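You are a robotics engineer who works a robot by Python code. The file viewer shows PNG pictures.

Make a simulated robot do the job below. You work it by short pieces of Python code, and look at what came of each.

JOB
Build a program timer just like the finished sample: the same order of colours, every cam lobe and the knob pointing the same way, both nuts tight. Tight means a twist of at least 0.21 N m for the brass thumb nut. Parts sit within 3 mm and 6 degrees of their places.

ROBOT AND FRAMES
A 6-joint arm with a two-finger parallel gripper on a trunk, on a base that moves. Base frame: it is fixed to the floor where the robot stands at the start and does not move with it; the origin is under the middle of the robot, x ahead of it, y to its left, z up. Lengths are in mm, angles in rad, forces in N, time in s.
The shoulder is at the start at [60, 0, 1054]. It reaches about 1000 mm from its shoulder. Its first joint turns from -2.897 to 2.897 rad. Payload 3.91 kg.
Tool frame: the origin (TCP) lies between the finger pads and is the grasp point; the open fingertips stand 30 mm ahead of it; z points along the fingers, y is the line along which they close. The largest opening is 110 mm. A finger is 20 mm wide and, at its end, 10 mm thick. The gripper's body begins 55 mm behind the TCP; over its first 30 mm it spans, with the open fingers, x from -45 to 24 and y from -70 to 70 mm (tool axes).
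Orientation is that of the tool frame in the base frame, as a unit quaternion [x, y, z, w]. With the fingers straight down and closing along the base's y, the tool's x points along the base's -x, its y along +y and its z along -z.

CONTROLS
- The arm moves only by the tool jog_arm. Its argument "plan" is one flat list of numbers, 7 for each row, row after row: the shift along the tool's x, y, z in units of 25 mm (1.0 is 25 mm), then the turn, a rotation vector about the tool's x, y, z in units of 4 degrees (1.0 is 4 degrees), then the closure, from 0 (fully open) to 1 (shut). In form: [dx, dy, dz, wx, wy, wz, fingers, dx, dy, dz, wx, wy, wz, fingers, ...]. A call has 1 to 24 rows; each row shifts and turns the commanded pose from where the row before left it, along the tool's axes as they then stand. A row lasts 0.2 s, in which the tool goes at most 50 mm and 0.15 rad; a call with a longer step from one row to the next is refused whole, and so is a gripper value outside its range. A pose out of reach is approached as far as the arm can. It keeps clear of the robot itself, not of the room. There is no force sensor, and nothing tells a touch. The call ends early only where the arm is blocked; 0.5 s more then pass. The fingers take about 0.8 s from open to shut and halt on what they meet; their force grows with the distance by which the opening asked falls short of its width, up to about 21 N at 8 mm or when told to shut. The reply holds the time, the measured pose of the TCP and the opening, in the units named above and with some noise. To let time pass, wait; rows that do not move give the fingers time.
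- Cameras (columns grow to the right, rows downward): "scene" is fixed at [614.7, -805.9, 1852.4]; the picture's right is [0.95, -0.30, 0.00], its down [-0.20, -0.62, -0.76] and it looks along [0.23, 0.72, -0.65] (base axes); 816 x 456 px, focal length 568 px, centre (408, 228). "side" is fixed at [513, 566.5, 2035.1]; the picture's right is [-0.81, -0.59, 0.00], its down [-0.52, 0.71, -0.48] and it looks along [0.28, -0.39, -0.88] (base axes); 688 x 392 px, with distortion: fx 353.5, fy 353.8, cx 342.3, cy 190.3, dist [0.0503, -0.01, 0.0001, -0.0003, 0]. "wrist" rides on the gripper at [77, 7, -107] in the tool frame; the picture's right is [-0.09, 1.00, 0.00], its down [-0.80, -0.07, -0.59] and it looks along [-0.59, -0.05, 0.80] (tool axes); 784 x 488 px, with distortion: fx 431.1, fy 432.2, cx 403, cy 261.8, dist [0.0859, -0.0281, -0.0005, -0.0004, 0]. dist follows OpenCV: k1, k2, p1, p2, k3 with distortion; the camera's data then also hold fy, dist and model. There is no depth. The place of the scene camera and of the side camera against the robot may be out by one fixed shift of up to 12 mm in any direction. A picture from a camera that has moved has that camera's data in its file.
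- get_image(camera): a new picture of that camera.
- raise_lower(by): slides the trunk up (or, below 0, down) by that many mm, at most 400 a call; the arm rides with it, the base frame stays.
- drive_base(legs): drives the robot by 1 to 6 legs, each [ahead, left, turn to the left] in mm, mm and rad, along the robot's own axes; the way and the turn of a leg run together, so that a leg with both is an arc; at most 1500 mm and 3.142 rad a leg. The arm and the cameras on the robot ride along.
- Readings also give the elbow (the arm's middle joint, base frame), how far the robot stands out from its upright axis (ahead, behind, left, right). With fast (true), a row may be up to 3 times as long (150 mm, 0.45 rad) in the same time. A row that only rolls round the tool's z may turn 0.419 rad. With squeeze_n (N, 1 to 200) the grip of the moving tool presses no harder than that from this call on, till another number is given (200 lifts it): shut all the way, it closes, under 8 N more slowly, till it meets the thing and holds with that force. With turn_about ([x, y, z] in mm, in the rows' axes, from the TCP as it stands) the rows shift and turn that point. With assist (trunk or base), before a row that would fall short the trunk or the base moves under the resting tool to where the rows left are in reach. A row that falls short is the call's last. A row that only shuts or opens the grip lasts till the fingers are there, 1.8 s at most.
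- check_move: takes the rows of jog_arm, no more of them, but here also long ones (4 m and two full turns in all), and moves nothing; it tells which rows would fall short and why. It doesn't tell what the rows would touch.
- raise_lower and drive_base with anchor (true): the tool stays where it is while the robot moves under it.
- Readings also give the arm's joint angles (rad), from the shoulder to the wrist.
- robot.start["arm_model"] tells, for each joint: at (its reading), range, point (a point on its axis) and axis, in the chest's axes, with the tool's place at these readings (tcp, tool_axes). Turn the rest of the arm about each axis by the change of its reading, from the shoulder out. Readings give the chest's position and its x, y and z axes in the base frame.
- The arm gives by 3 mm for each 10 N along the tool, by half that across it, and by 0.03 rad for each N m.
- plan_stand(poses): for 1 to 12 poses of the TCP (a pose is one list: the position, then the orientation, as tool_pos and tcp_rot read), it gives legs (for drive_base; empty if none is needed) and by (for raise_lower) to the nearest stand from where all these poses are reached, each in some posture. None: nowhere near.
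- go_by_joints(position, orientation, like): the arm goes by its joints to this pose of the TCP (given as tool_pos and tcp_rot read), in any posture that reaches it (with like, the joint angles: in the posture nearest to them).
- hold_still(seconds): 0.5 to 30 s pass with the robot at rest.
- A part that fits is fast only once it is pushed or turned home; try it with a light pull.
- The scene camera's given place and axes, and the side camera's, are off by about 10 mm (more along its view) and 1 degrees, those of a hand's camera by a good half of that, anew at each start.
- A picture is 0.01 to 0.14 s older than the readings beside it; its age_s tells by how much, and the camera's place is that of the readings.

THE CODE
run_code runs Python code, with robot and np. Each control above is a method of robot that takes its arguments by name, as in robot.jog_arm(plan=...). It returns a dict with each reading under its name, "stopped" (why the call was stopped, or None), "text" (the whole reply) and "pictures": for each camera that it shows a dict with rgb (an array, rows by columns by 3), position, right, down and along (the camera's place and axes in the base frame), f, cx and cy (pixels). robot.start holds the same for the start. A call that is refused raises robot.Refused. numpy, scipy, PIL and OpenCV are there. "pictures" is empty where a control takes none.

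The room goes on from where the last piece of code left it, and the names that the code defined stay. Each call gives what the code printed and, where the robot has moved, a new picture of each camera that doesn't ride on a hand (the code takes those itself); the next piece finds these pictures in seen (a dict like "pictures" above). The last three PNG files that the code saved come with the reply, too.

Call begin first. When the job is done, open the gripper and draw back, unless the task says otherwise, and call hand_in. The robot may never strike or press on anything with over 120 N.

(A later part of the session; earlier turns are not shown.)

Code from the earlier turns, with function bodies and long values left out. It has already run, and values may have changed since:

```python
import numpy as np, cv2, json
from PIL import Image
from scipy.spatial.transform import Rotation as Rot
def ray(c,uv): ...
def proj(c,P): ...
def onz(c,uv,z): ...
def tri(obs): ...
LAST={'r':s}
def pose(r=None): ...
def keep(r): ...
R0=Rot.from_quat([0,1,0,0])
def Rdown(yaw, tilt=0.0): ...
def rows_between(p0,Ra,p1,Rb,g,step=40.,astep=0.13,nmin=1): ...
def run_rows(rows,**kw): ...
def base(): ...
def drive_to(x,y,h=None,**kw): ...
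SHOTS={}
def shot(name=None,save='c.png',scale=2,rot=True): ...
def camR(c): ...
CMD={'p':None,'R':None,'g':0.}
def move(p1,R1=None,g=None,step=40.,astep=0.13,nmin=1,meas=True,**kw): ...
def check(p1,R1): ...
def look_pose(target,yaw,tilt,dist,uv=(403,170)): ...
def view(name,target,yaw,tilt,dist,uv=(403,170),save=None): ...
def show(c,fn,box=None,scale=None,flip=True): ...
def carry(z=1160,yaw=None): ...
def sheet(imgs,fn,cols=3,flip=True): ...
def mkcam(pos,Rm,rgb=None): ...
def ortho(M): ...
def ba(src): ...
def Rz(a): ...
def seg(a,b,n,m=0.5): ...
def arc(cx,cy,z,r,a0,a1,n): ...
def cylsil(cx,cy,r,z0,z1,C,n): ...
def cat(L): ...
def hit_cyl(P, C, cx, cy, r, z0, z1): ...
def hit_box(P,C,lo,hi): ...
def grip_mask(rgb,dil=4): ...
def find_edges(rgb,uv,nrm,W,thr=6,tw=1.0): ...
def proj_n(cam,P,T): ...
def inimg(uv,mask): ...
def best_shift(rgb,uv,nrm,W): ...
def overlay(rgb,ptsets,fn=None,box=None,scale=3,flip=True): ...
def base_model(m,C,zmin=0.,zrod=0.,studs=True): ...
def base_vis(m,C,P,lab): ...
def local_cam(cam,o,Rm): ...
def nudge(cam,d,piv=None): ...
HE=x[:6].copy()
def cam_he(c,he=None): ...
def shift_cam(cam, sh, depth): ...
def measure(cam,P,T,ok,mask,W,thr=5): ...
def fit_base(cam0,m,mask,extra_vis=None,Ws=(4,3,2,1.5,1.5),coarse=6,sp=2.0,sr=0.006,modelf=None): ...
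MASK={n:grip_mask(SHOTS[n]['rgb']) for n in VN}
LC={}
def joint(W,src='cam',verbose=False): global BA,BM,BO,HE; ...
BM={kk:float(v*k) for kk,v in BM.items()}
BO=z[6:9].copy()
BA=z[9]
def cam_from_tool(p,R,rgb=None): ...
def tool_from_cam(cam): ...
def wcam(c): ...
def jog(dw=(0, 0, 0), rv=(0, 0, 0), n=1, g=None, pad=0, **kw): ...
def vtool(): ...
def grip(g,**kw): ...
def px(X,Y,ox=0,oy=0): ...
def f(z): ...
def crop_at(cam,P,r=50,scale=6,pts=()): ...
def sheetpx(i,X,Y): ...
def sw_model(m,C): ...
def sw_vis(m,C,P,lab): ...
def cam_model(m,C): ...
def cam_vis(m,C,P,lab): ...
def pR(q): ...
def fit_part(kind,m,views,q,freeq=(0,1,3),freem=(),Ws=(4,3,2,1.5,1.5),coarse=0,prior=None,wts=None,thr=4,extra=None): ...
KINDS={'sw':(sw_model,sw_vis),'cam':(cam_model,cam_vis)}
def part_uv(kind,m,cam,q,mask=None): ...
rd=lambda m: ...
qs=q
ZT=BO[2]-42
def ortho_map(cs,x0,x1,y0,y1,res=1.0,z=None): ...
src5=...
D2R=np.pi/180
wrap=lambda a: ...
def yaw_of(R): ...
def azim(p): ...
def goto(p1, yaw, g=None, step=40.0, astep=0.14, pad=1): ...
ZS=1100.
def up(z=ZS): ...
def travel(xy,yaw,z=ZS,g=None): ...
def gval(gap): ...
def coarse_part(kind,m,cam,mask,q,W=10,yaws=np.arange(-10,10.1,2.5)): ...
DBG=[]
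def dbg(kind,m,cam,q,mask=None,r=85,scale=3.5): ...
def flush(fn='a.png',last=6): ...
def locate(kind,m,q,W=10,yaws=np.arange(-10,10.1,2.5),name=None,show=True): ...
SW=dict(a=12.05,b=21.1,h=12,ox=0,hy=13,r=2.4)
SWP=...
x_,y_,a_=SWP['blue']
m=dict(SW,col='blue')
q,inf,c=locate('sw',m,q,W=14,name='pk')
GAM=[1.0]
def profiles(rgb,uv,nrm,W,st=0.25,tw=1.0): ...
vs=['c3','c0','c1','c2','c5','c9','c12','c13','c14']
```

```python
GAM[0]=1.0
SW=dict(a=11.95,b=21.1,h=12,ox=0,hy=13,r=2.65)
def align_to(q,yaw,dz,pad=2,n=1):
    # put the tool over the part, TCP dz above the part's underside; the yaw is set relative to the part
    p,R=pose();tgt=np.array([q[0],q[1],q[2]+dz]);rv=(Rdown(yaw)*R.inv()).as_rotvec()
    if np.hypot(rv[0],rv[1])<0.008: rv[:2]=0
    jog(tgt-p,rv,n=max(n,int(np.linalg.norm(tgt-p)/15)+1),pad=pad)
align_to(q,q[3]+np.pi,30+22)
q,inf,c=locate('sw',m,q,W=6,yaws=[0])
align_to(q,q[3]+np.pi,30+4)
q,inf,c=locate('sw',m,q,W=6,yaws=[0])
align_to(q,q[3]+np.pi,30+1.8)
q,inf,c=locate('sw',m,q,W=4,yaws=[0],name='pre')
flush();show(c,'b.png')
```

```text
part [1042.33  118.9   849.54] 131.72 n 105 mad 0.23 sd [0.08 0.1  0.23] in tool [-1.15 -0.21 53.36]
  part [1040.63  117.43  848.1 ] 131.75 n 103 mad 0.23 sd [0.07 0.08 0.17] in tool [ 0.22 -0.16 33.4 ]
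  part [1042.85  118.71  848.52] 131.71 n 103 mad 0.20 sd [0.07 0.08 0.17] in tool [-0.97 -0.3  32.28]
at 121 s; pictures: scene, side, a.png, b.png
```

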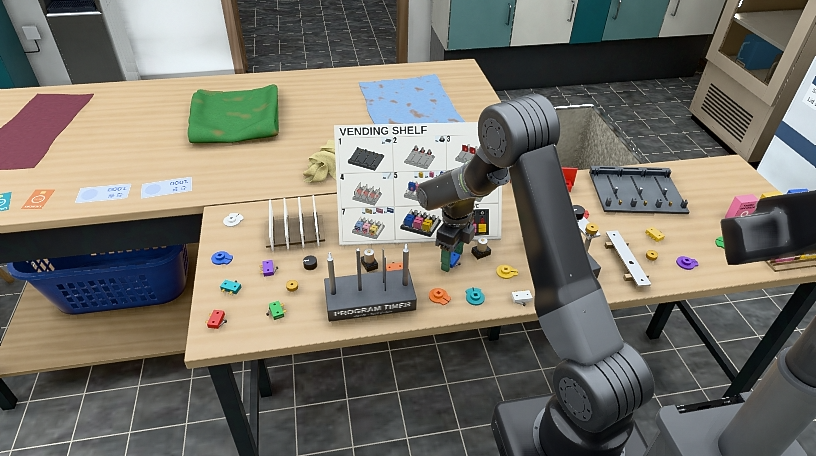

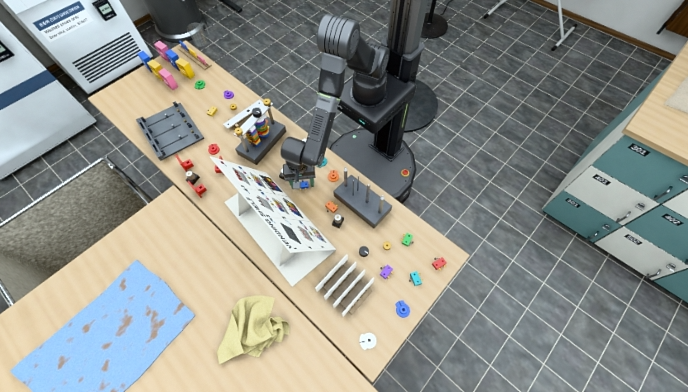

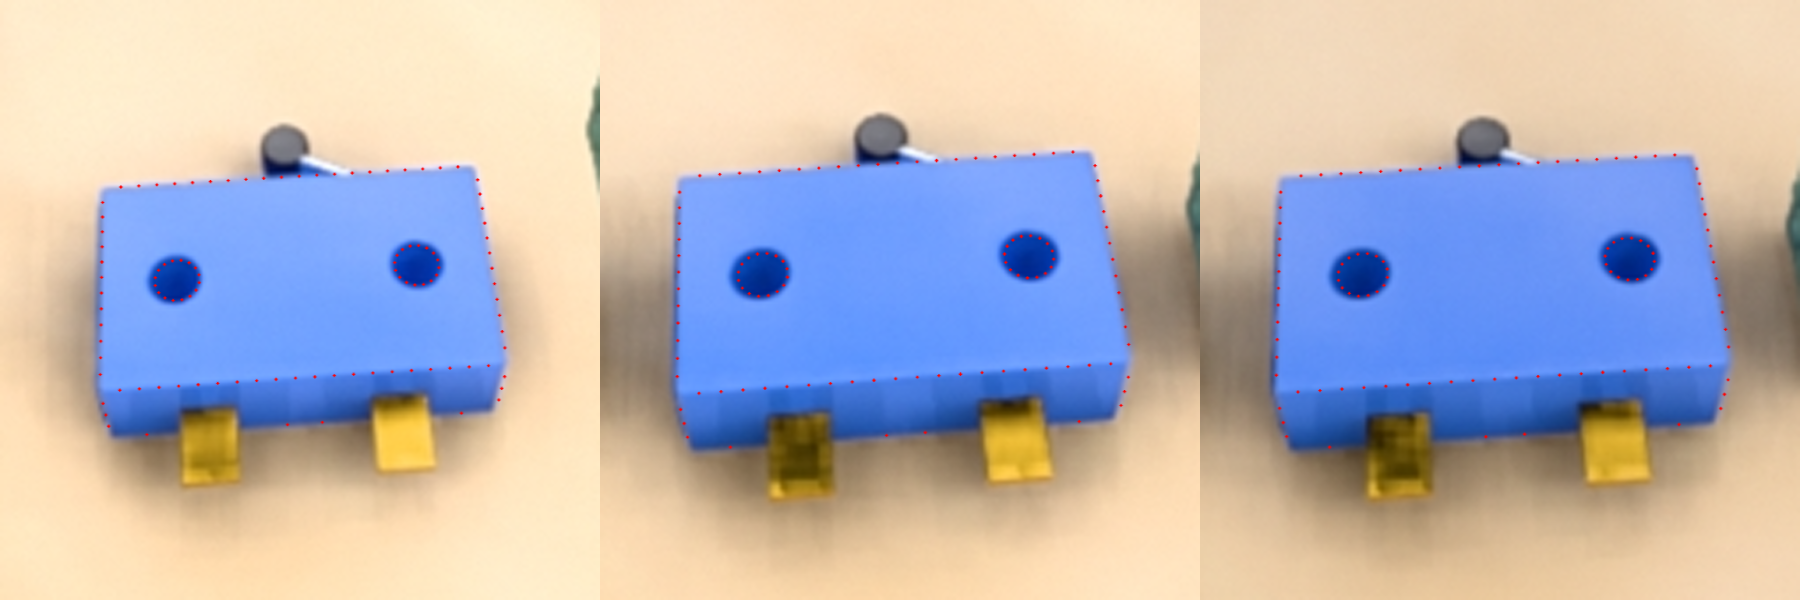

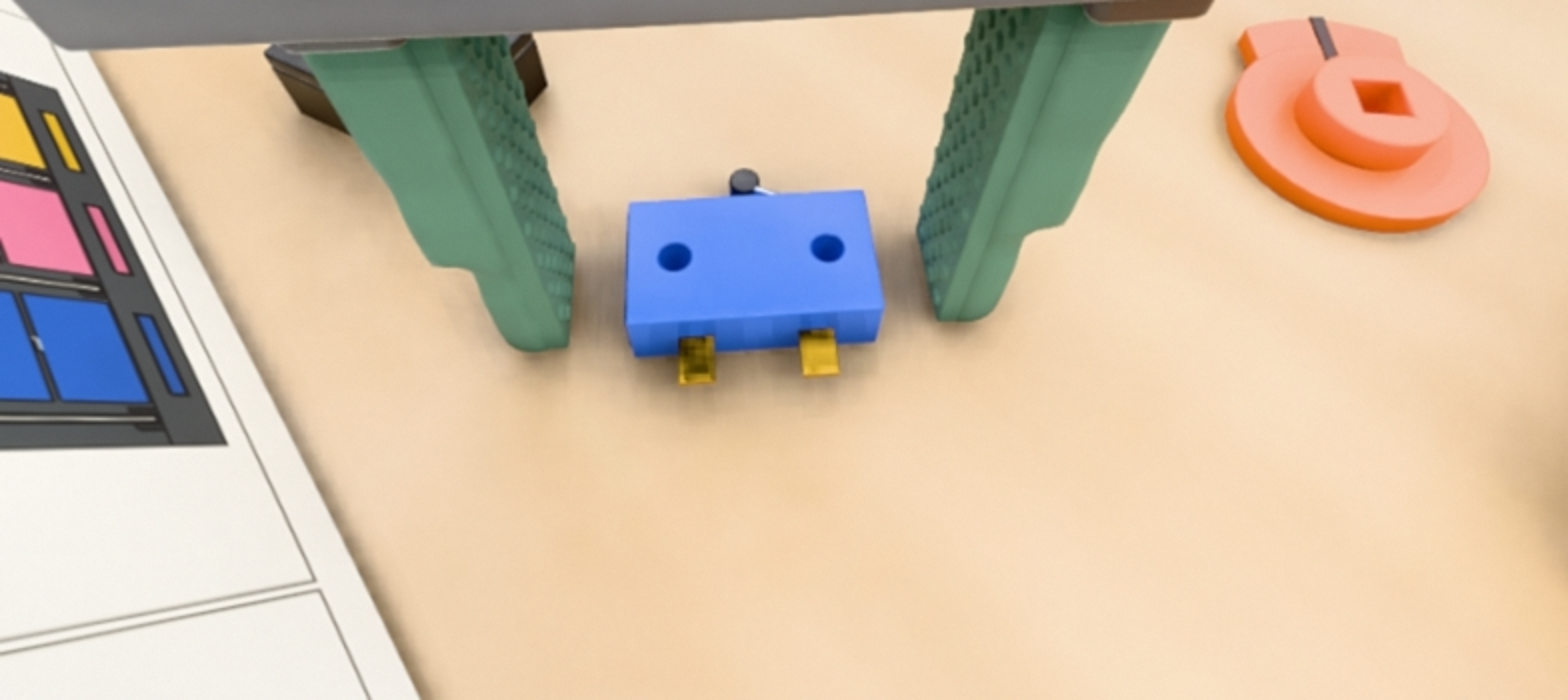

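```python
def camU(rgb): return cam_from_tool(np.zeros(3),R0,rgb)
def to_U(q):
    p,R=pose();RU=R*R0.inv();o=RU.inv().apply(q[:3]-p)
    return np.r_[o,wrap(q[3]-yaw_of(R)),0,0]
def inhand(kind,m,qU,freem=(),freeq=(0,1,2,3),prior=(3,3,1,.1,.02,.02),c=None,show=True,Ws=(3,2,1.5,1.5),W=0,dil=2,extra=None):
    c=c or shot(save=None);cam=camU(c['rgb']);mask=grip_mask(c['rgb'],dil)
    if W: qU=coarse_part(kind,m,cam,mask,qU,W,[-2,0,2])
    q,m2,inf=fit_part(kind,m,[(cam,mask)],qU,freeq=freeq,freem=freem,Ws=Ws,prior=prior,extra=extra)
    print('  in hand',q[:3],np.degrees(q[3:]),{k:round(float(m2[k]),2) for k in freem},'n',inf['n'],'mad %.2f'%inf['mad'],'sd',inf['sd'][:3])
    if show: dbg(kind,m2,cam,q,mask)
    return q,m2,inf,c
qU=to_U(q)
qpre,m2,inf,c=inhand('sw',m,qU,freem=['a','b','r'],c=SHOTS['pre'],show=False)
print(grip(gval(46)));print(grip(1.0))
noend=lambda C,P,lab:~np.isin(lab,['top0','top2','bot0','bot2','ver0','ver1','ver2','ver3'])
q1,m2,inf,c=inhand('sw',m,qpre,freem=['a','r'],extra=noend)
jog([0,0,30],n=3,pad=2);print(LAST['r']['finger_gap'])
q1,m2,inf,c=inhand('sw',m,q1,freem=['a','r'],extra=noend)
q2,m2,inf,c=inhand('sw',m,q1,freem=['r'],freeq=range(6),extra=noend,c=c)
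flush();show(c,'b.png')
```

```text
in hand [  0.25  -0.26 -31.06] [179.73   0.     0.  ] {'a': 11.96, 'b': 20.88, 'r': 2.8} n 106 mad 0.15 sd [0.29 0.03 0.47]
46.3
41.4
  in hand [ -0.22   0.02 -30.44] [179.7   0.    0. ] {'a': 11.95, 'r': 2.81} n 76 mad 0.16 sd [0.26 0.05 0.43]
41.4
  in hand [ -0.3    0.02 -30.33] [179.64   0.     0.  ] {'a': 11.93, 'r': 2.78} n 76 mad 0.19 sd [0.26 0.05 0.42]
  in hand [ -0.5    0.04 -30.31] [179.68  -0.07  -1.  ] {'r': 2.78} n 76 mad 0.18 sd [0.29 0.17 0.38]
at 124 s; pictures: scene, side, a.png, b.png
```

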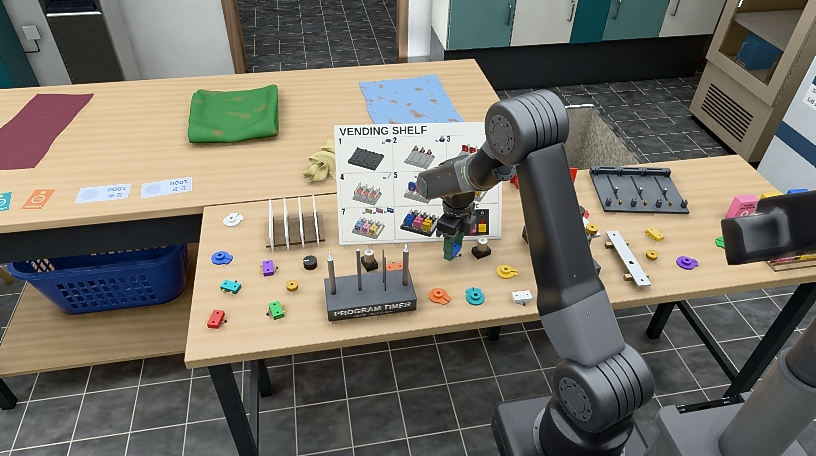

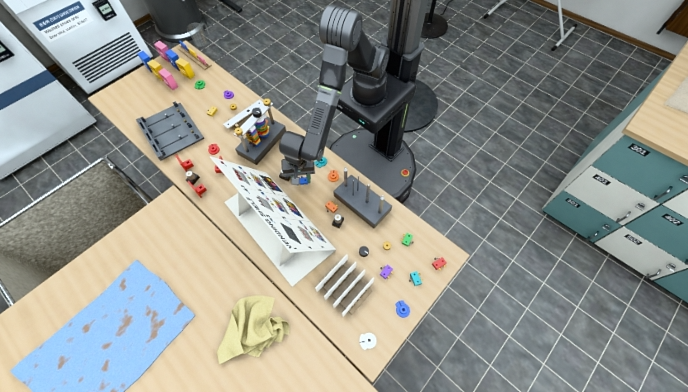

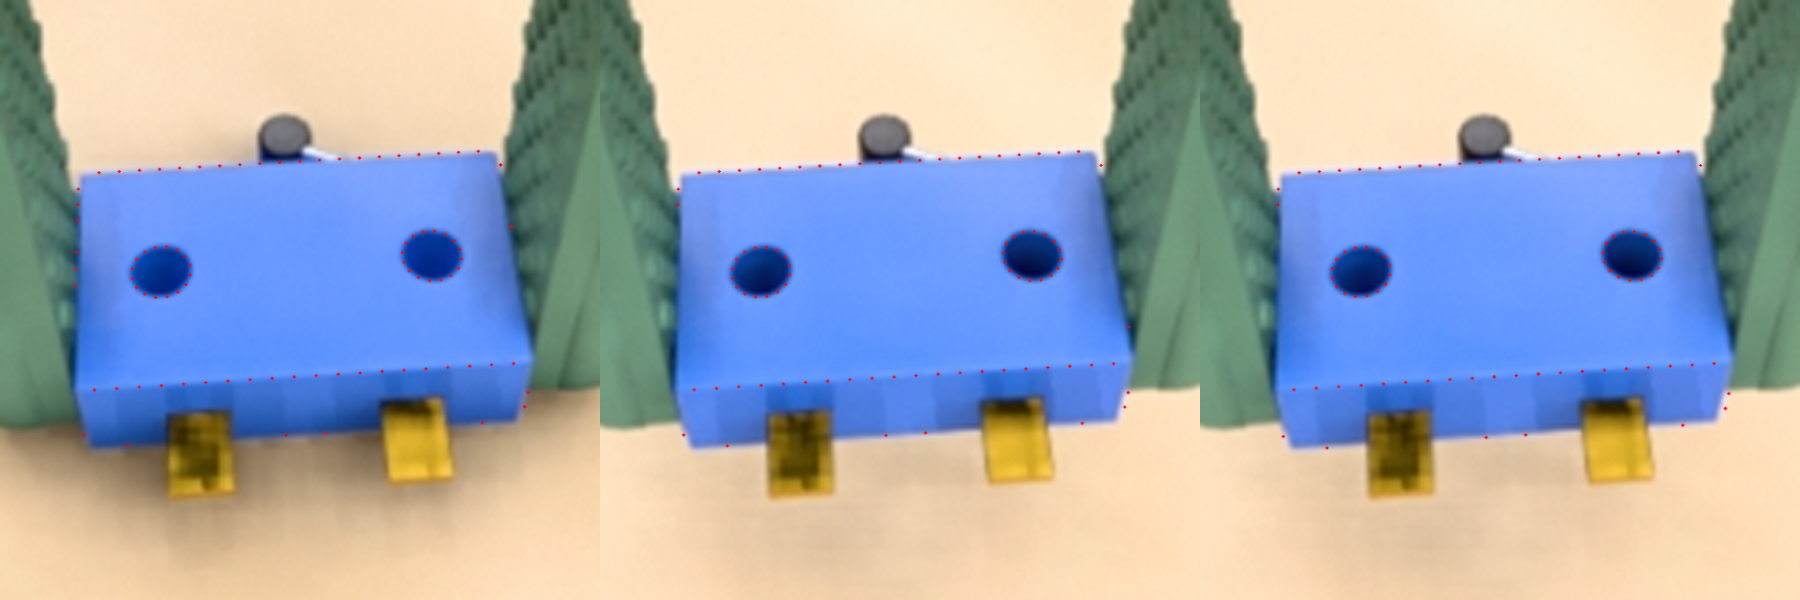

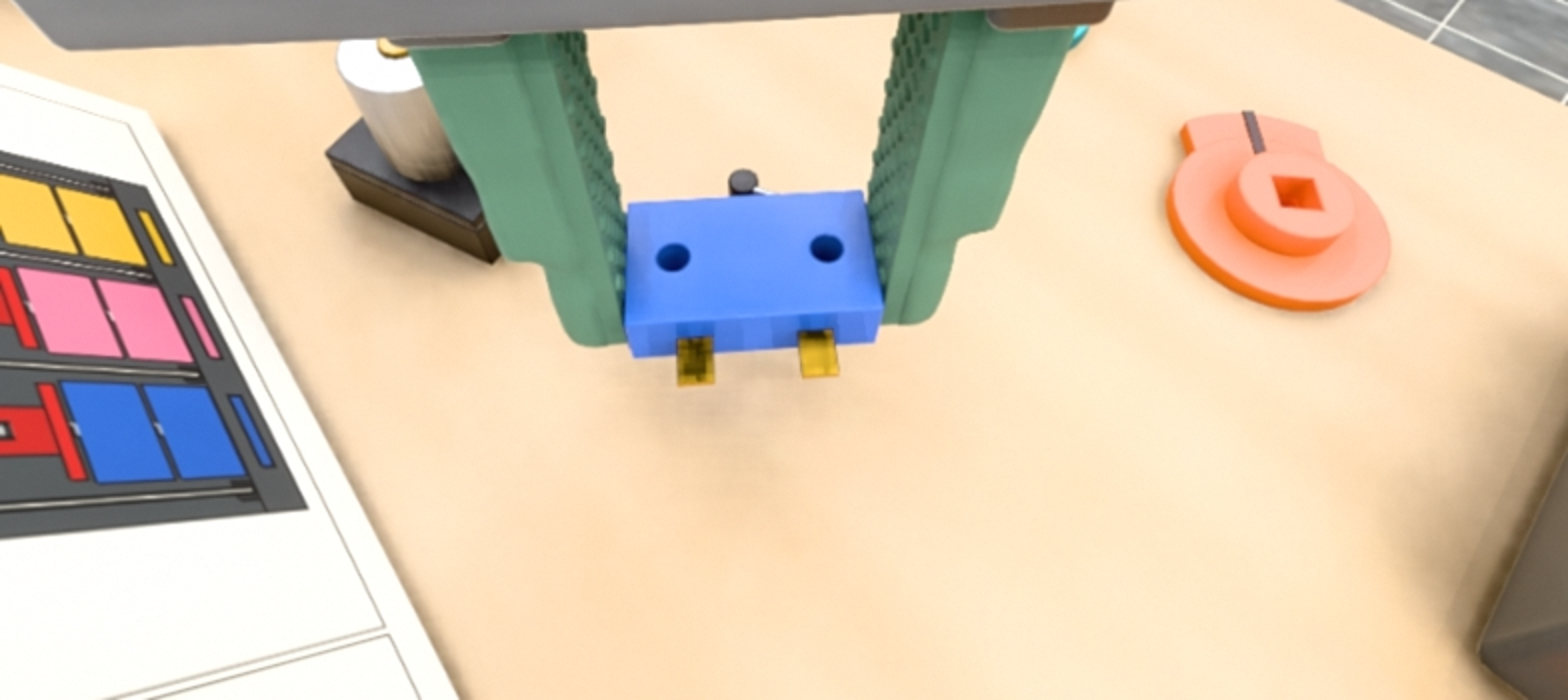

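```python
src6=r'''
STK={'sw':0,'cam':0,'plate':False}
def hull_mask(cam,P,dil=4):
    uv=proj(cam,P);m=np.zeros((488,784),np.uint8);cv2.fillConvexPoly(m,cv2.convexHull(np.round(uv).astype(np.int32)),1)
    return cv2.dilate(m,np.ones((2*dil+1,2*dil+1),np.uint8))>0
def outline(kind,m):
    if kind=='sw': xy=[(20,-21),(20,21),(-12,21),(-12,-21),(-23,5),(-23,-5)]
    elif kind=='cam': xy=[(22.5*np.cos(a),22.5*np.sin(a)) for a in np.arange(0,6.28,.3)]+[(31*np.cos(a),31*np.sin(a)) for a in np.linspace(-m['ph']-.15,m['ph']+.15,7)]
    else: xy=m['outline']
    return np.array([(x,y,z) for x,y in xy for z in(0,m['h'])],float)
def stack_vis(C,P,lab):
    ok=np.ones(len(P),bool)
    if STK['sw']:
        h=12*STK['sw']+1.5;ok&=~hit_box(P,C,[10,-22.5,-1],[55,22.5,h])
    if STK['cam']: ok&=~hit_cyl(P,C,-22,0,31.5,-1,12*STK['cam']+1.5)
    return ok
HELD={}
def state(showbase=False,coarse=6,name=None,c=None):
    c=c or shot(name,save=None);mask=grip_mask(c['rgb'],4)
    if HELD:
        qU=HELD['q'];mask=mask|hull_mask(camU(None),outline(HELD['kind'],HELD['m'])@pR(qU).T+qU[:3])
    cam0=local_cam(wcam(c),BO,Rz(BA))
    cam,inf=fit_base(cam0,BM,mask,extra_vis=stack_vis,sp=2.5,sr=.004,coarse=coarse,modelf=BMODEL[0])
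    p,R=tool_from_cam(cam);RU=(R*R0.inv());o=dict(cam=cam,inf=inf,c=c,p=p,R=R,mask=mask)
    if HELD:
        o['pp']=p+RU.apply(qU[:3]);Rp=RU.as_matrix()@pR(qU);o['yaw']=np.arctan2(Rp[1,0],Rp[0,0]);o['tilt']=Rp[:2,2];o['Rp']=Rp
    if showbase:
        bad=abs(inf['res'])>0.7
        DBG2.append(overlay(c['rgb'],[(inf['uv'][~bad],(255,0,0)),(inf['uv'][bad],(0,0,255))],box=(200,0,620,330),scale=2))
    return o
BMODEL=[None]
DBG2=[]
def flush2(fn='b.png',last=4):
    if DBG2: sheet(DBG2[-last:],fn,min(2,len(DBG2[-last:])),False)
    DBG2.clear()
def rep(o,tag=''):
    i=o['inf'];print(tag,'part',o.get('pp',o['p']),'yaw %.2f'%np.degrees(o.get('yaw',0)),'tilt',np.degrees(o.get('tilt',0)),'n',i['n'],'mad %.2f'%i['mad'],'sd',i['sd'][:3],'d',i['d'][:3])
def jogb(d,rv=(0,0,0),about=None,**kw):
    # relative move in the timer base's axes; 'about' is the point (offset from the TCP, base axes) that turns in place
    d=np.array(d,float)
    if about is not None: d=d+about-Rot.from_rotvec(rv).apply(about)
    return jog(Rz(BA)@d,Rz(BA)@np.array(rv,float),**kw)
'''
open('vis6.py','w').write(src6);exec(src6)
qU,m2,inf,c=inhand('sw',m,np.r_[q1[:2],-31.0,q1[3:]],freem=['a','r'],freeq=(0,1,3),extra=noend,c=c,show=False)
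HELD.update(kind='sw',m=m2,q=qU)
W=lambda pb:BO+Rz(BA)@np.array(pb,float)
travel(W([34,0,0])[:2],BA+np.pi)
goto(W([34,0,106.5+31+30]),BA+np.pi,pad=2)
o=state(True);rep(o)
jogb([34-o['pp'][0],-o['pp'][1],-20],pad=2,n=2)
o=state(True);rep(o)
flush2()
```

```text
in hand [  0.1   0.  -31. ] [179.65   0.     0.  ] {'a': 11.99, 'r': 2.79} n 76 mad 0.20 sd [0.03 0.06 0.  ]
 part [ 32.9    0.21 135.41] yaw -0.45 tilt [ 0.02 -0.36] n 185 mad 0.18 sd [0.07 0.06 0.25] d [ 0.8  -0.07 -0.63]
 part [ 34.68  -0.37 115.14] yaw -0.46 tilt [-0.13 -0.34] n 188 mad 0.15 sd [0.09 0.05 0.2 ] d [-0.9  -0.29  0.53]
at 135 s; pictures: scene, side, b.png
```

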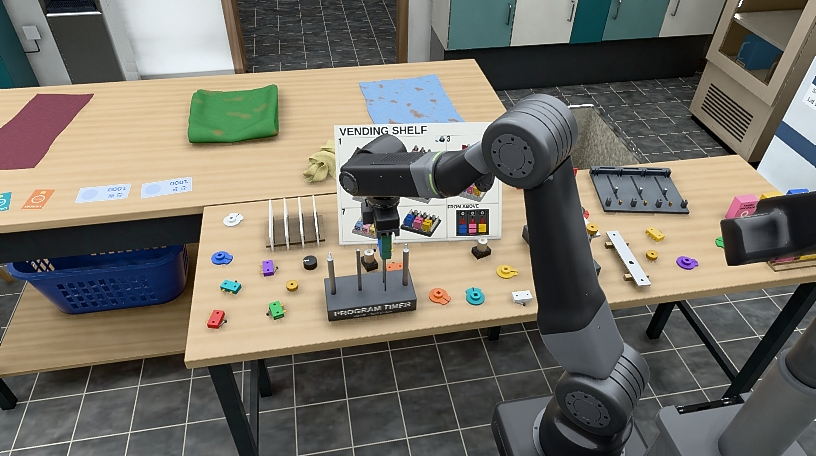

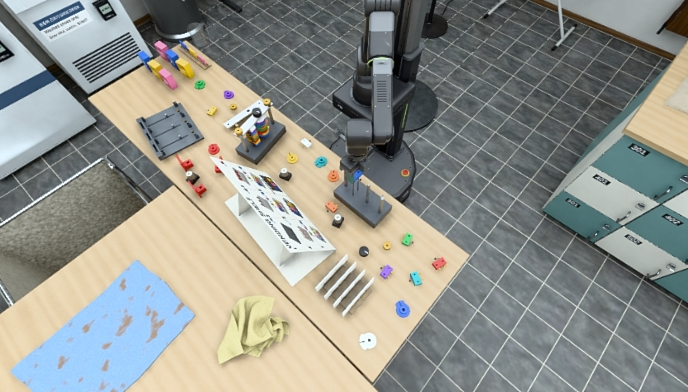

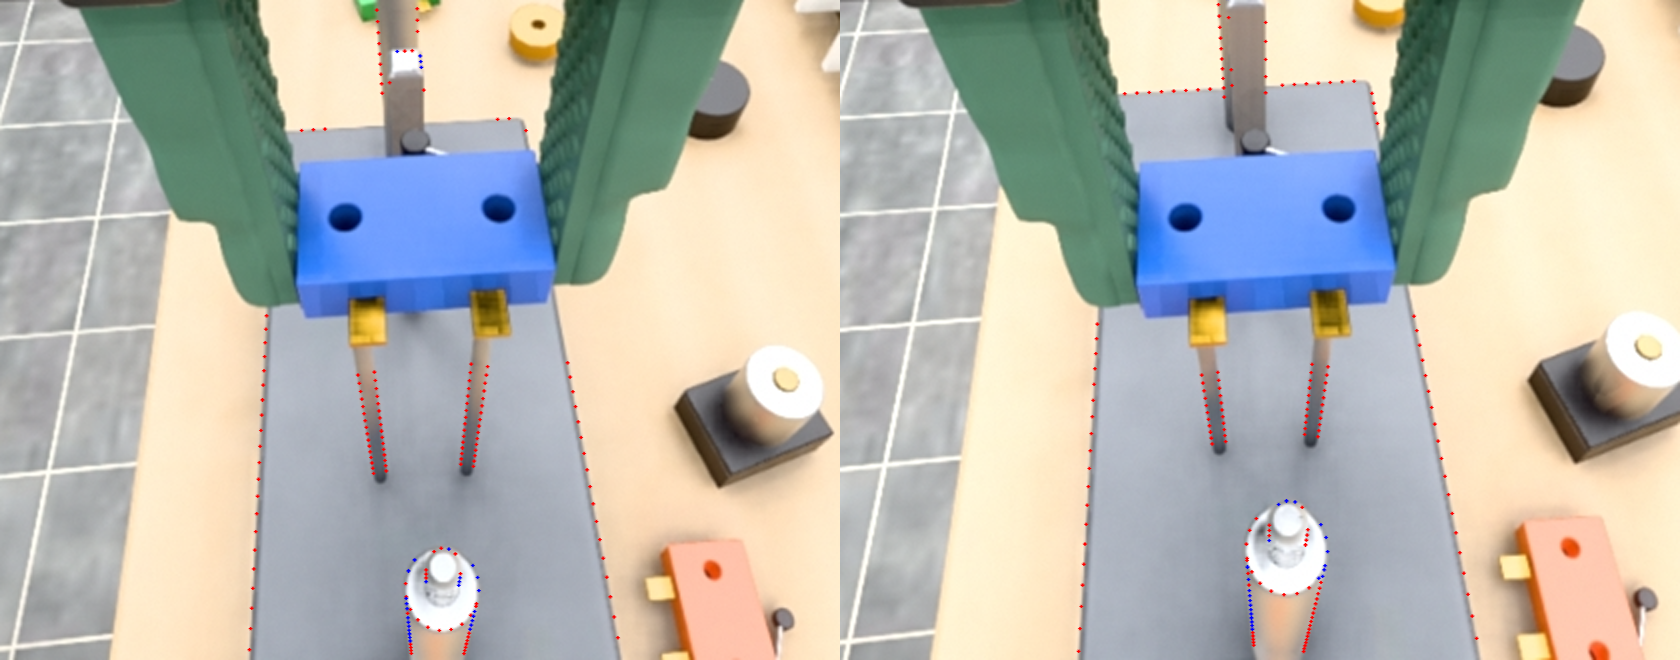

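```python
sv=(dict(BM),BO.copy(),BA,HE.copy(),dict(LC))
GAM[0]=2.2
for Wd in(2,1.5,1.5): joint(Wd)
joint(1.5,verbose=True)
BM22=dict(BM);BM,BO,BA,HE,LC=sv
k=82/BM22['xr'];BM22={kk:float(v*k) for kk,v in BM22.items()};BM22.update(xl=-82.,xr=82.,xs=-22.,xrod=34.,yrod=13.,ysh=0.,y0rod=0.,ash=0.);print(rd(BM22))
BM10=dict(BM);BM=BM22
o2=state(True,c=o['c']);rep(o2)
flush2()
```

```text
mad 0.16743997110889758 prior sd [0.67 0.64 0.75 0.59 0.49 0.37]
mad 0.13794738798962589 prior sd [0.55 0.56 0.66 0.51 0.42 0.35]
mad 0.1332896724104452 prior sd [0.55 0.54 0.63 0.47 0.42 0.34]
mad 0.13040573893943844 prior sd [0.54 0.53 0.63 0.44 0.42 0.33]
{'Lx': np.float64(99.744), 'Ly': np.float64(49.833), 'xl': np.float64(-81.919), 'xr': np.float64(81.919), 'rp': np.float64(6.301), 'hp': np.float64(107.124), 'rs': np.float64(2.728), 'hs': np.float64(124.33), 'xs': np.float64(-21.965), 'ws': np.float64(3.943), 'hsh': np.float64(124.139), 'xrod': np.float64(33.961), 'yrod': np.float64(12.962), 'rr': np.float64(1.944), 'hr': np.float64(106.179), 'ysh': np.float64(0.008), 'y0rod': np.float64(-0.038), 'ash': np.float64(-0.004)} 
HE [-2.16  1.54  0.15] [-0.1   0.29 -0.51] sd [0.45 0.85 1.48] [0.04 0.1  0.11] 
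BO [812.51  50.58 892.03] -0.12417388020263728 [0.33 0.32 1.24 0.  ]
{'Lx': 99.84, 'Ly': 49.88, 'xl': -82.0, 'xr': 82.0, 'rp': 6.31, 'hp': 107.23, 'rs': 2.73, 'hs': 124.45, 'xs': -22.0, 'ws': 3.95, 'hsh': 124.26, 'xrod': 34.0, 'yrod': 13.0, 'rr': 1.95, 'hr': 106.28, 'ysh': 0.0, 'y0rod': 0.0, 'ash': 0.0}
 part [ 34.81  -0.36 115.27] yaw -0.45 tilt [-0.1  -0.33] n 187 mad 0.18 sd [0.08 0.05 0.2 ] d [-0.77 -0.29  0.67]
at 135 s; pictures: b.png
```

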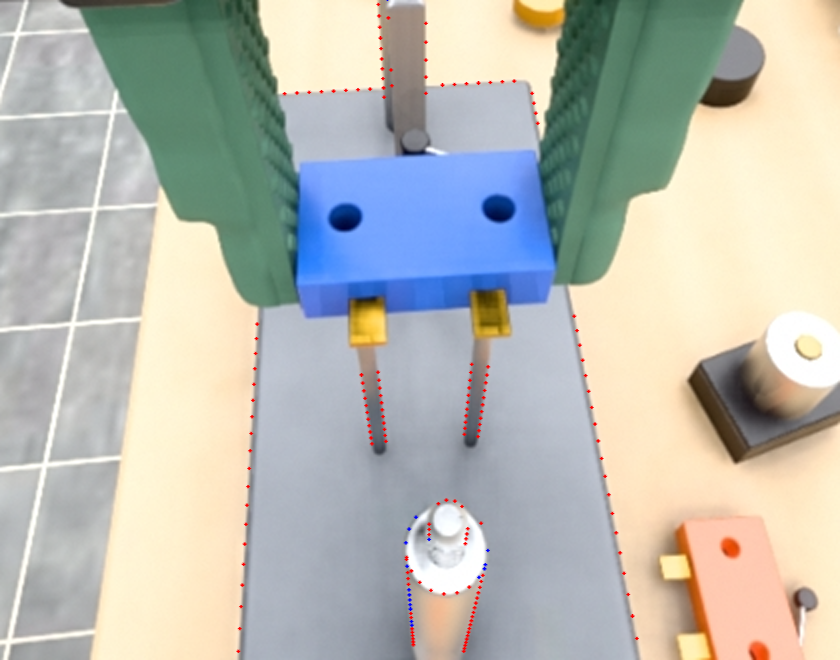

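```python
src7=r'''
def corr(o,tx,ty,tz,tyaw,gain=1.0,tilt=True,pad=2,n=1):
    e=np.array([tx,ty,tz])-o['pp'];e[:2]*=gain
    rv=np.array([0,0,wrap(tyaw-o['yaw'])])
    if abs(rv[2])<0.004: rv[2]=0
    if tilt and np.linalg.norm(o['tilt'])>0.005: rv[:2]=[o['tilt'][1],-o['tilt'][0]]
    jogb(e,rv,about=o['pp']-o['p'],pad=pad,n=max(n,int(np.linalg.norm(e)/12)+1))
def servo(tx,ty,tz,tyaw,o=None,tol=0.25,ztol=0.8,ytol=0.6,it=8):
    o=o or state()
    for i in range(it):
        e=np.array([tx,ty,tz])-o['pp']
        if np.abs(e[:2]).max()<tol and abs(e[2])<ztol and abs(wrap(tyaw-o['yaw']))<ytol*D2R and np.linalg.norm(o['tilt'])<0.009: break
        corr(o,tx,ty,tz,tyaw,gain=1.0 if np.abs(e[:2]).max()>1 else 0.7,tilt=i<3,pad=3);o=state();rep(o,'  servo')
        assert o['inf']['mad']<0.4 and o['inf']['n']>60,'bad base fit'
    return o
def slip(o,extra=None):
    cam=camU(o['c']['rgb']);mask=grip_mask(o['c']['rgb'],2)
    q,_,inf=fit_part(HELD['kind'],HELD['m'],[(cam,mask)],HELD['q'],freeq=(0,1,3),Ws=(3,2,1.5),extra=extra or HELD.get('extra'))
    d=q-HELD['q'];return np.array([d[0],d[1],np.degrees(d[3]),inf['mad']])
'''
open('vis7.py','w').write(src7);exec(src7)
HELD['extra']=noend
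o=servo(34,0,108.6,0,o2);print('slip',slip(o))
for i in range(3):
    jogb([0,0,-1.5],pad=2);o=state(True);rep(o,'down');print('slip',slip(o))
flush2(last=2)
```

```text
servo part [ 32.86  -0.09 109.19] yaw 0.07 tilt [-0.23  0.2 ] n 184 mad 0.16 sd [0.08 0.06 0.19] d [-0.    0.25  1.24]
  servo part [ 34.04   0.48 108.95] yaw 0.06 tilt [0.23 0.18] n 175 mad 0.15 sd [0.08 0.06 0.18] d [-0.73  0.11 -1.68]
  servo part [ 34.27   0.06 108.03] yaw 0.02 tilt [ 0.22 -0.31] n 181 mad 0.18 sd [0.08 0.05 0.19] d [-0.   -0.02 -0.39]
  servo part [ 33.92  -0.33 109.11] yaw 0.02 tilt [ 0.22 -0.34] n 180 mad 0.18 sd [0.08 0.05 0.19] d [ 0.4  -0.82 -0.51]
  servo part [ 33.76   0.41 108.34] yaw 0.00 tilt [ 0.22 -0.31] n 180 mad 0.21 sd [0.08 0.06 0.2 ] d [-0.51  0.34  0.02]
  servo part [ 34.48  -0.13 108.35] yaw 0.03 tilt [ 0.22 -0.31] n 184 mad 0.21 sd [0.08 0.06 0.2 ] d [-0.66 -0.52 -0.87]
  servo part [ 34.48  -0.15 108.34] yaw 0.03 tilt [ 0.21 -0.32] n 182 mad 0.20 sd [0.08 0.06 0.2 ] d [-0.67 -0.54 -0.88]
  servo part [ 34.19  -0.42 109.41] yaw 0.04 tilt [ 0.25 -0.3 ] n 185 mad 0.17 sd [0.08 0.05 0.19] d [-0.05 -0.   -0.29]
slip [0.02 0.   0.02 0.16]
down part [ 34.07   0.21 107.55] yaw 0.03 tilt [ 0.21 -0.32] n 185 mad 0.18 sd [0.08 0.05 0.2 ] d [-0.51 -0.72 -0.58]
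slip [0.01 0.   0.01 0.15]
down part [ 33.78  -0.15 106.6 ] yaw 0.06 tilt [ 0.22 -0.31] n 183 mad 0.19 sd [0.08 0.05 0.2 ] d [ 0.62 -1.13 -0.62]
slip [0.02 0.   0.03 0.17]
down part [ 33.64   0.5  104.73] yaw 0.00 tilt [ 0.19 -0.32] n 178 mad 0.19 sd [0.08 0.05 0.19] d [ 0.19 -0.58 -0.2 ]
slip [0.03 0.   0.02 0.17]
at 144 s; pictures: scene, side, b.png
```

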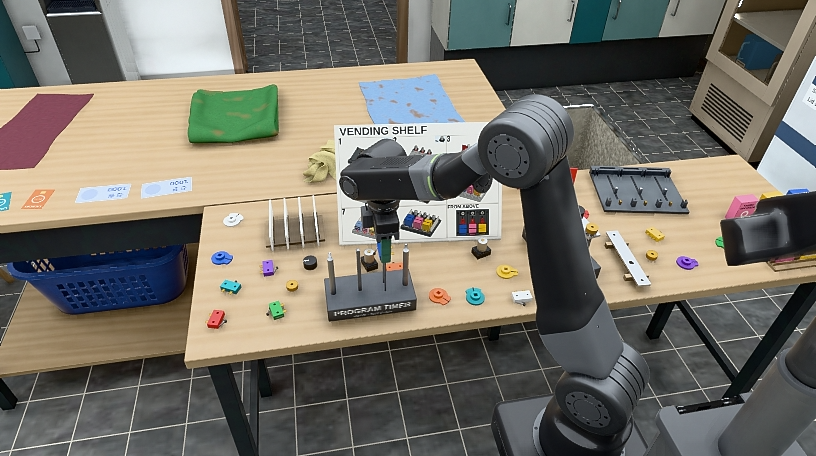

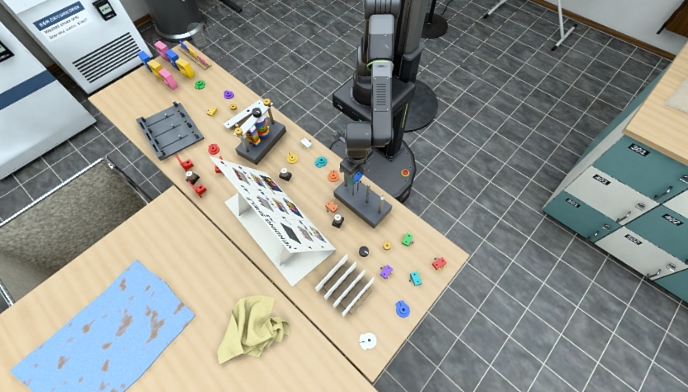

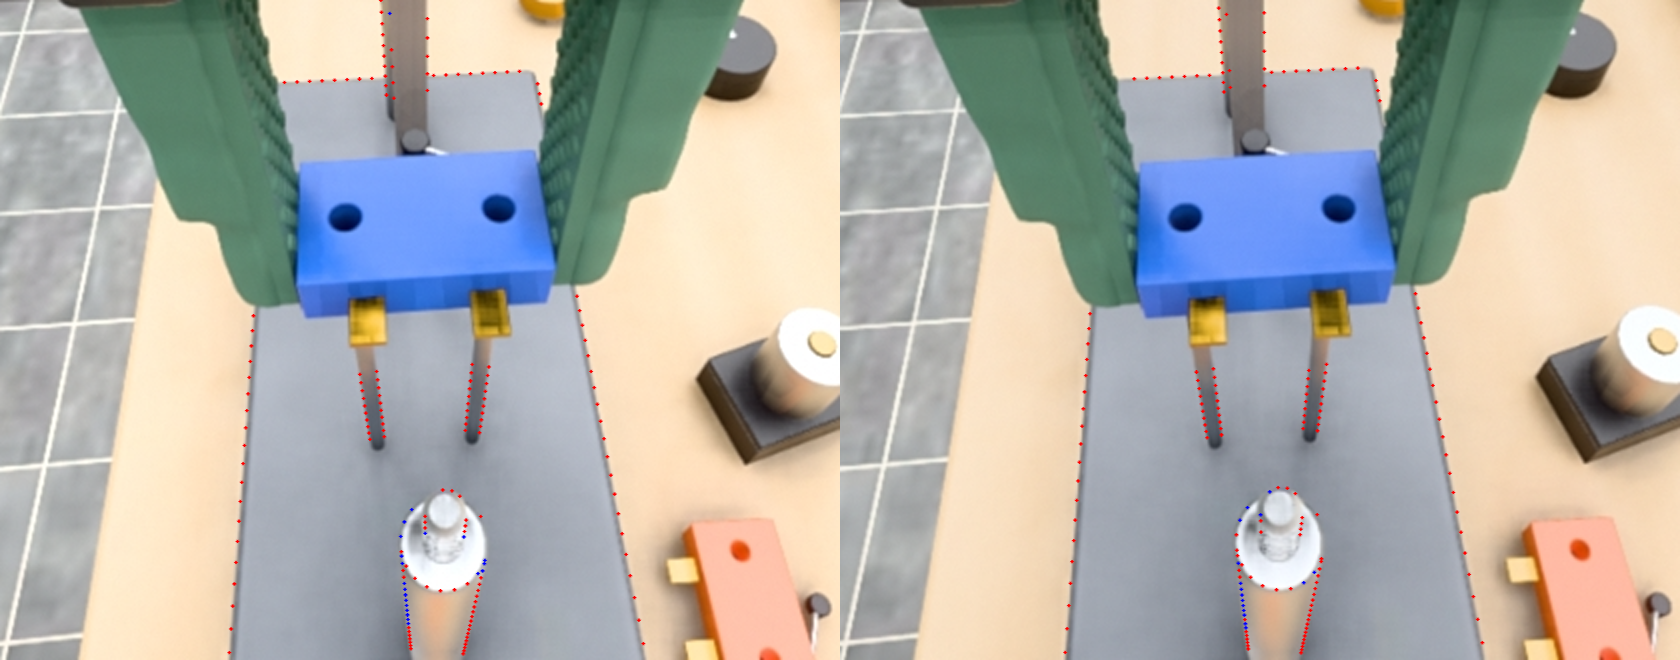

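```python
for dz in(-2,-3,-8):
    jogb([0,0,dz],pad=1,n=2);o=state(True);rep(o,'down');sl=slip(o);print('slip',sl)
    if abs(sl[0])>0.4: break
flush2(last=2)
```

```text
down part [ 33.97  -0.22 102.59] yaw 0.05 tilt [ 0.19 -0.33] n 175 mad 0.18 sd [0.08 0.05 0.19] d [-1.14 -0.92  1.05]
slip [ 0.01 -0.01  0.05  0.19]
down part [ 33.83   0.22 100.03] yaw 0.00 tilt [ 0.17 -0.34] n 174 mad 0.19 sd [0.09 0.06 0.19] d [0.74 1.11 0.58]
slip [0.01 0.   0.02 0.18]
down part [33.5  -0.01 92.08] yaw 0.09 tilt [ 0.02 -0.2 ] n 163 mad 0.18 sd [0.09 0.06 0.17] d [ 0.05 -0.06  1.01]
slip [ 0.02 -0.02  0.03  0.17]
at 147 s; pictures: scene, side, b.png
```

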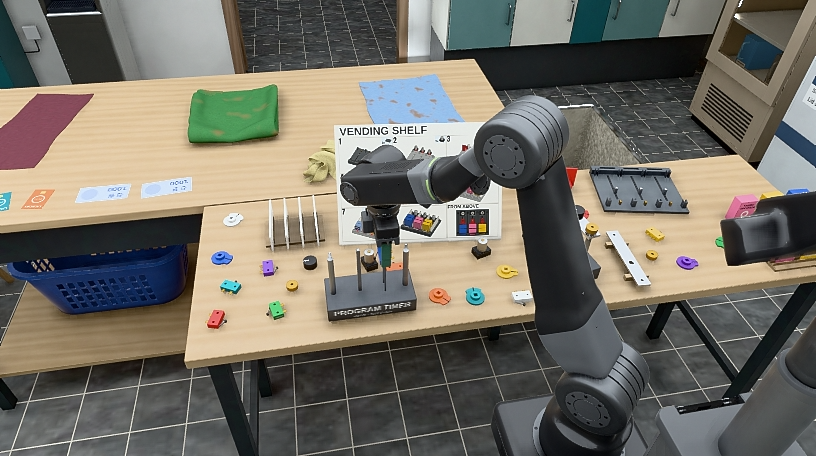

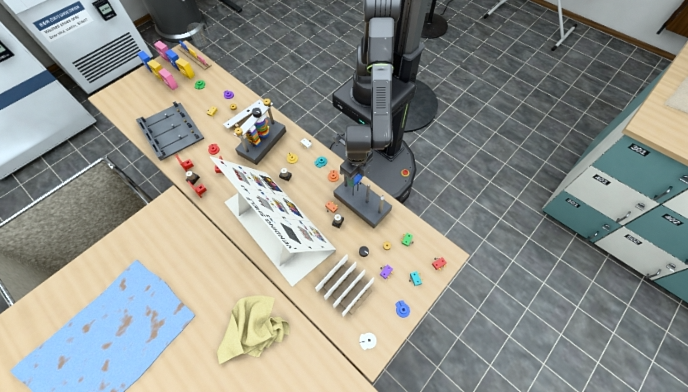

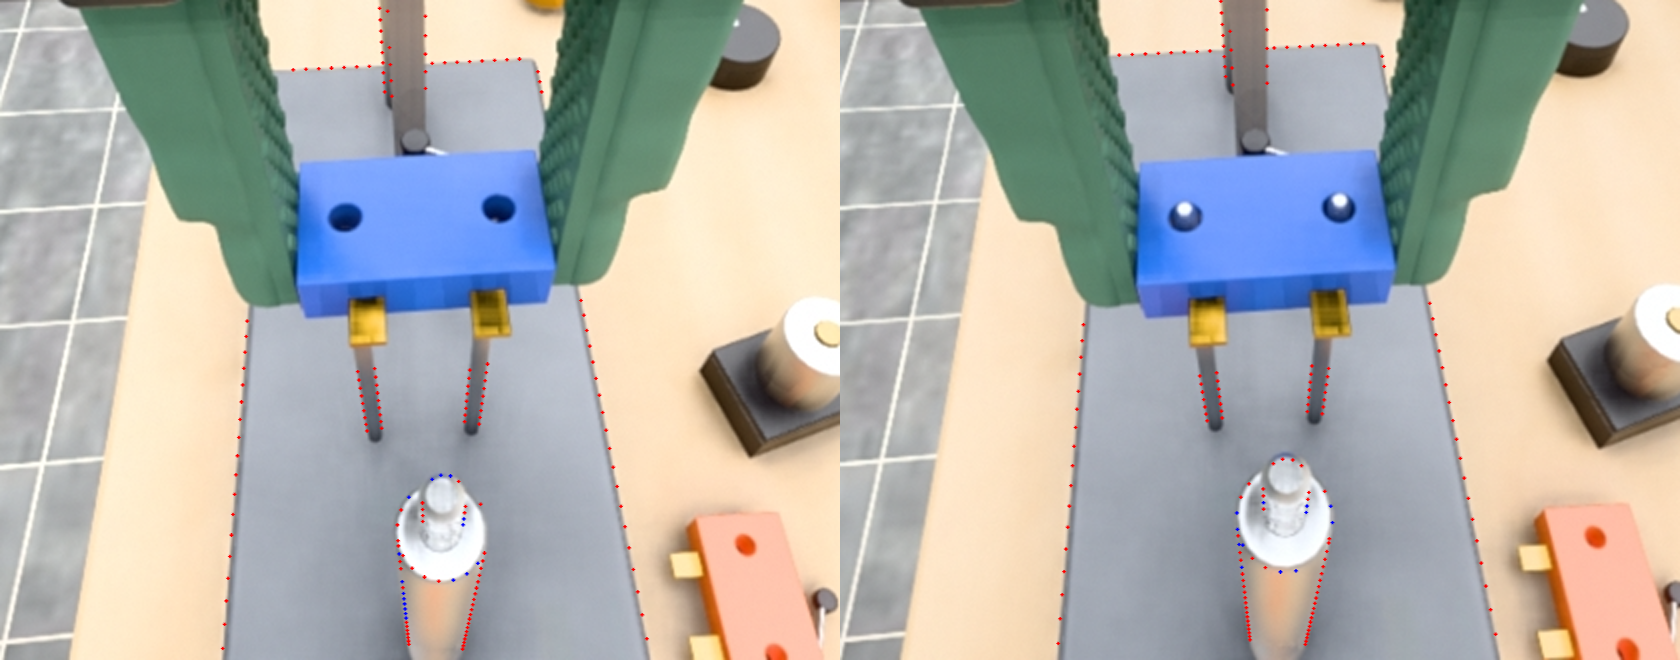

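```python
def slide(o,tx,ty,zend,step=22,show=False):
    z=o['pp'][2]
    while z>zend+0.8:
        dz=-min(step,z-zend);good=o['inf']['mad']<0.35 and o['inf']['sd'][:2].max()<0.3
        e=np.clip((np.array([tx,ty])-o['pp'][:2])*0.5,-.5,.5) if good else np.zeros(2)
        jogb([e[0],e[1],dz],n=max(2,int(-dz/6)+1),pad=1);o=state(show);rep(o,'  slide');sl=slip(o);z+=dz
        if abs(sl[0])>0.6 or abs(sl[1])>0.8: print('SLIP',sl);return o,False
        if good and o['inf']['mad']<0.35 and o['inf']['sd'][2]<0.5:
            if o['pp'][2]-z>2.5: print('NOT FOLLOWING');return o,False
            z=o['pp'][2]
    return o,True
o,ok=slide(o,34,0,27,show=True)
flush2()
```

```text
slide part [34.04  0.48 69.77] yaw -0.00 tilt [ 0.13 -0.33] n 147 mad 0.19 sd [0.07 0.06 0.13] d [ 0.47 -0.09 -0.1 ]
  slide part [33.91  0.29 47.92] yaw 0.12 tilt [ 0.47 -0.17] n 126 mad 0.23 sd [0.07 0.05 0.14] d [-0.37 -0.07  1.12]
  slide part [33.55 -0.36 27.06] yaw 0.10 tilt [ 0.04 -0.15] n 104 mad 0.15 sd [0.11 0.06 0.18] d [-0.5  -0.19 -0.17]
at 150 s; pictures: scene, side, b.png
```

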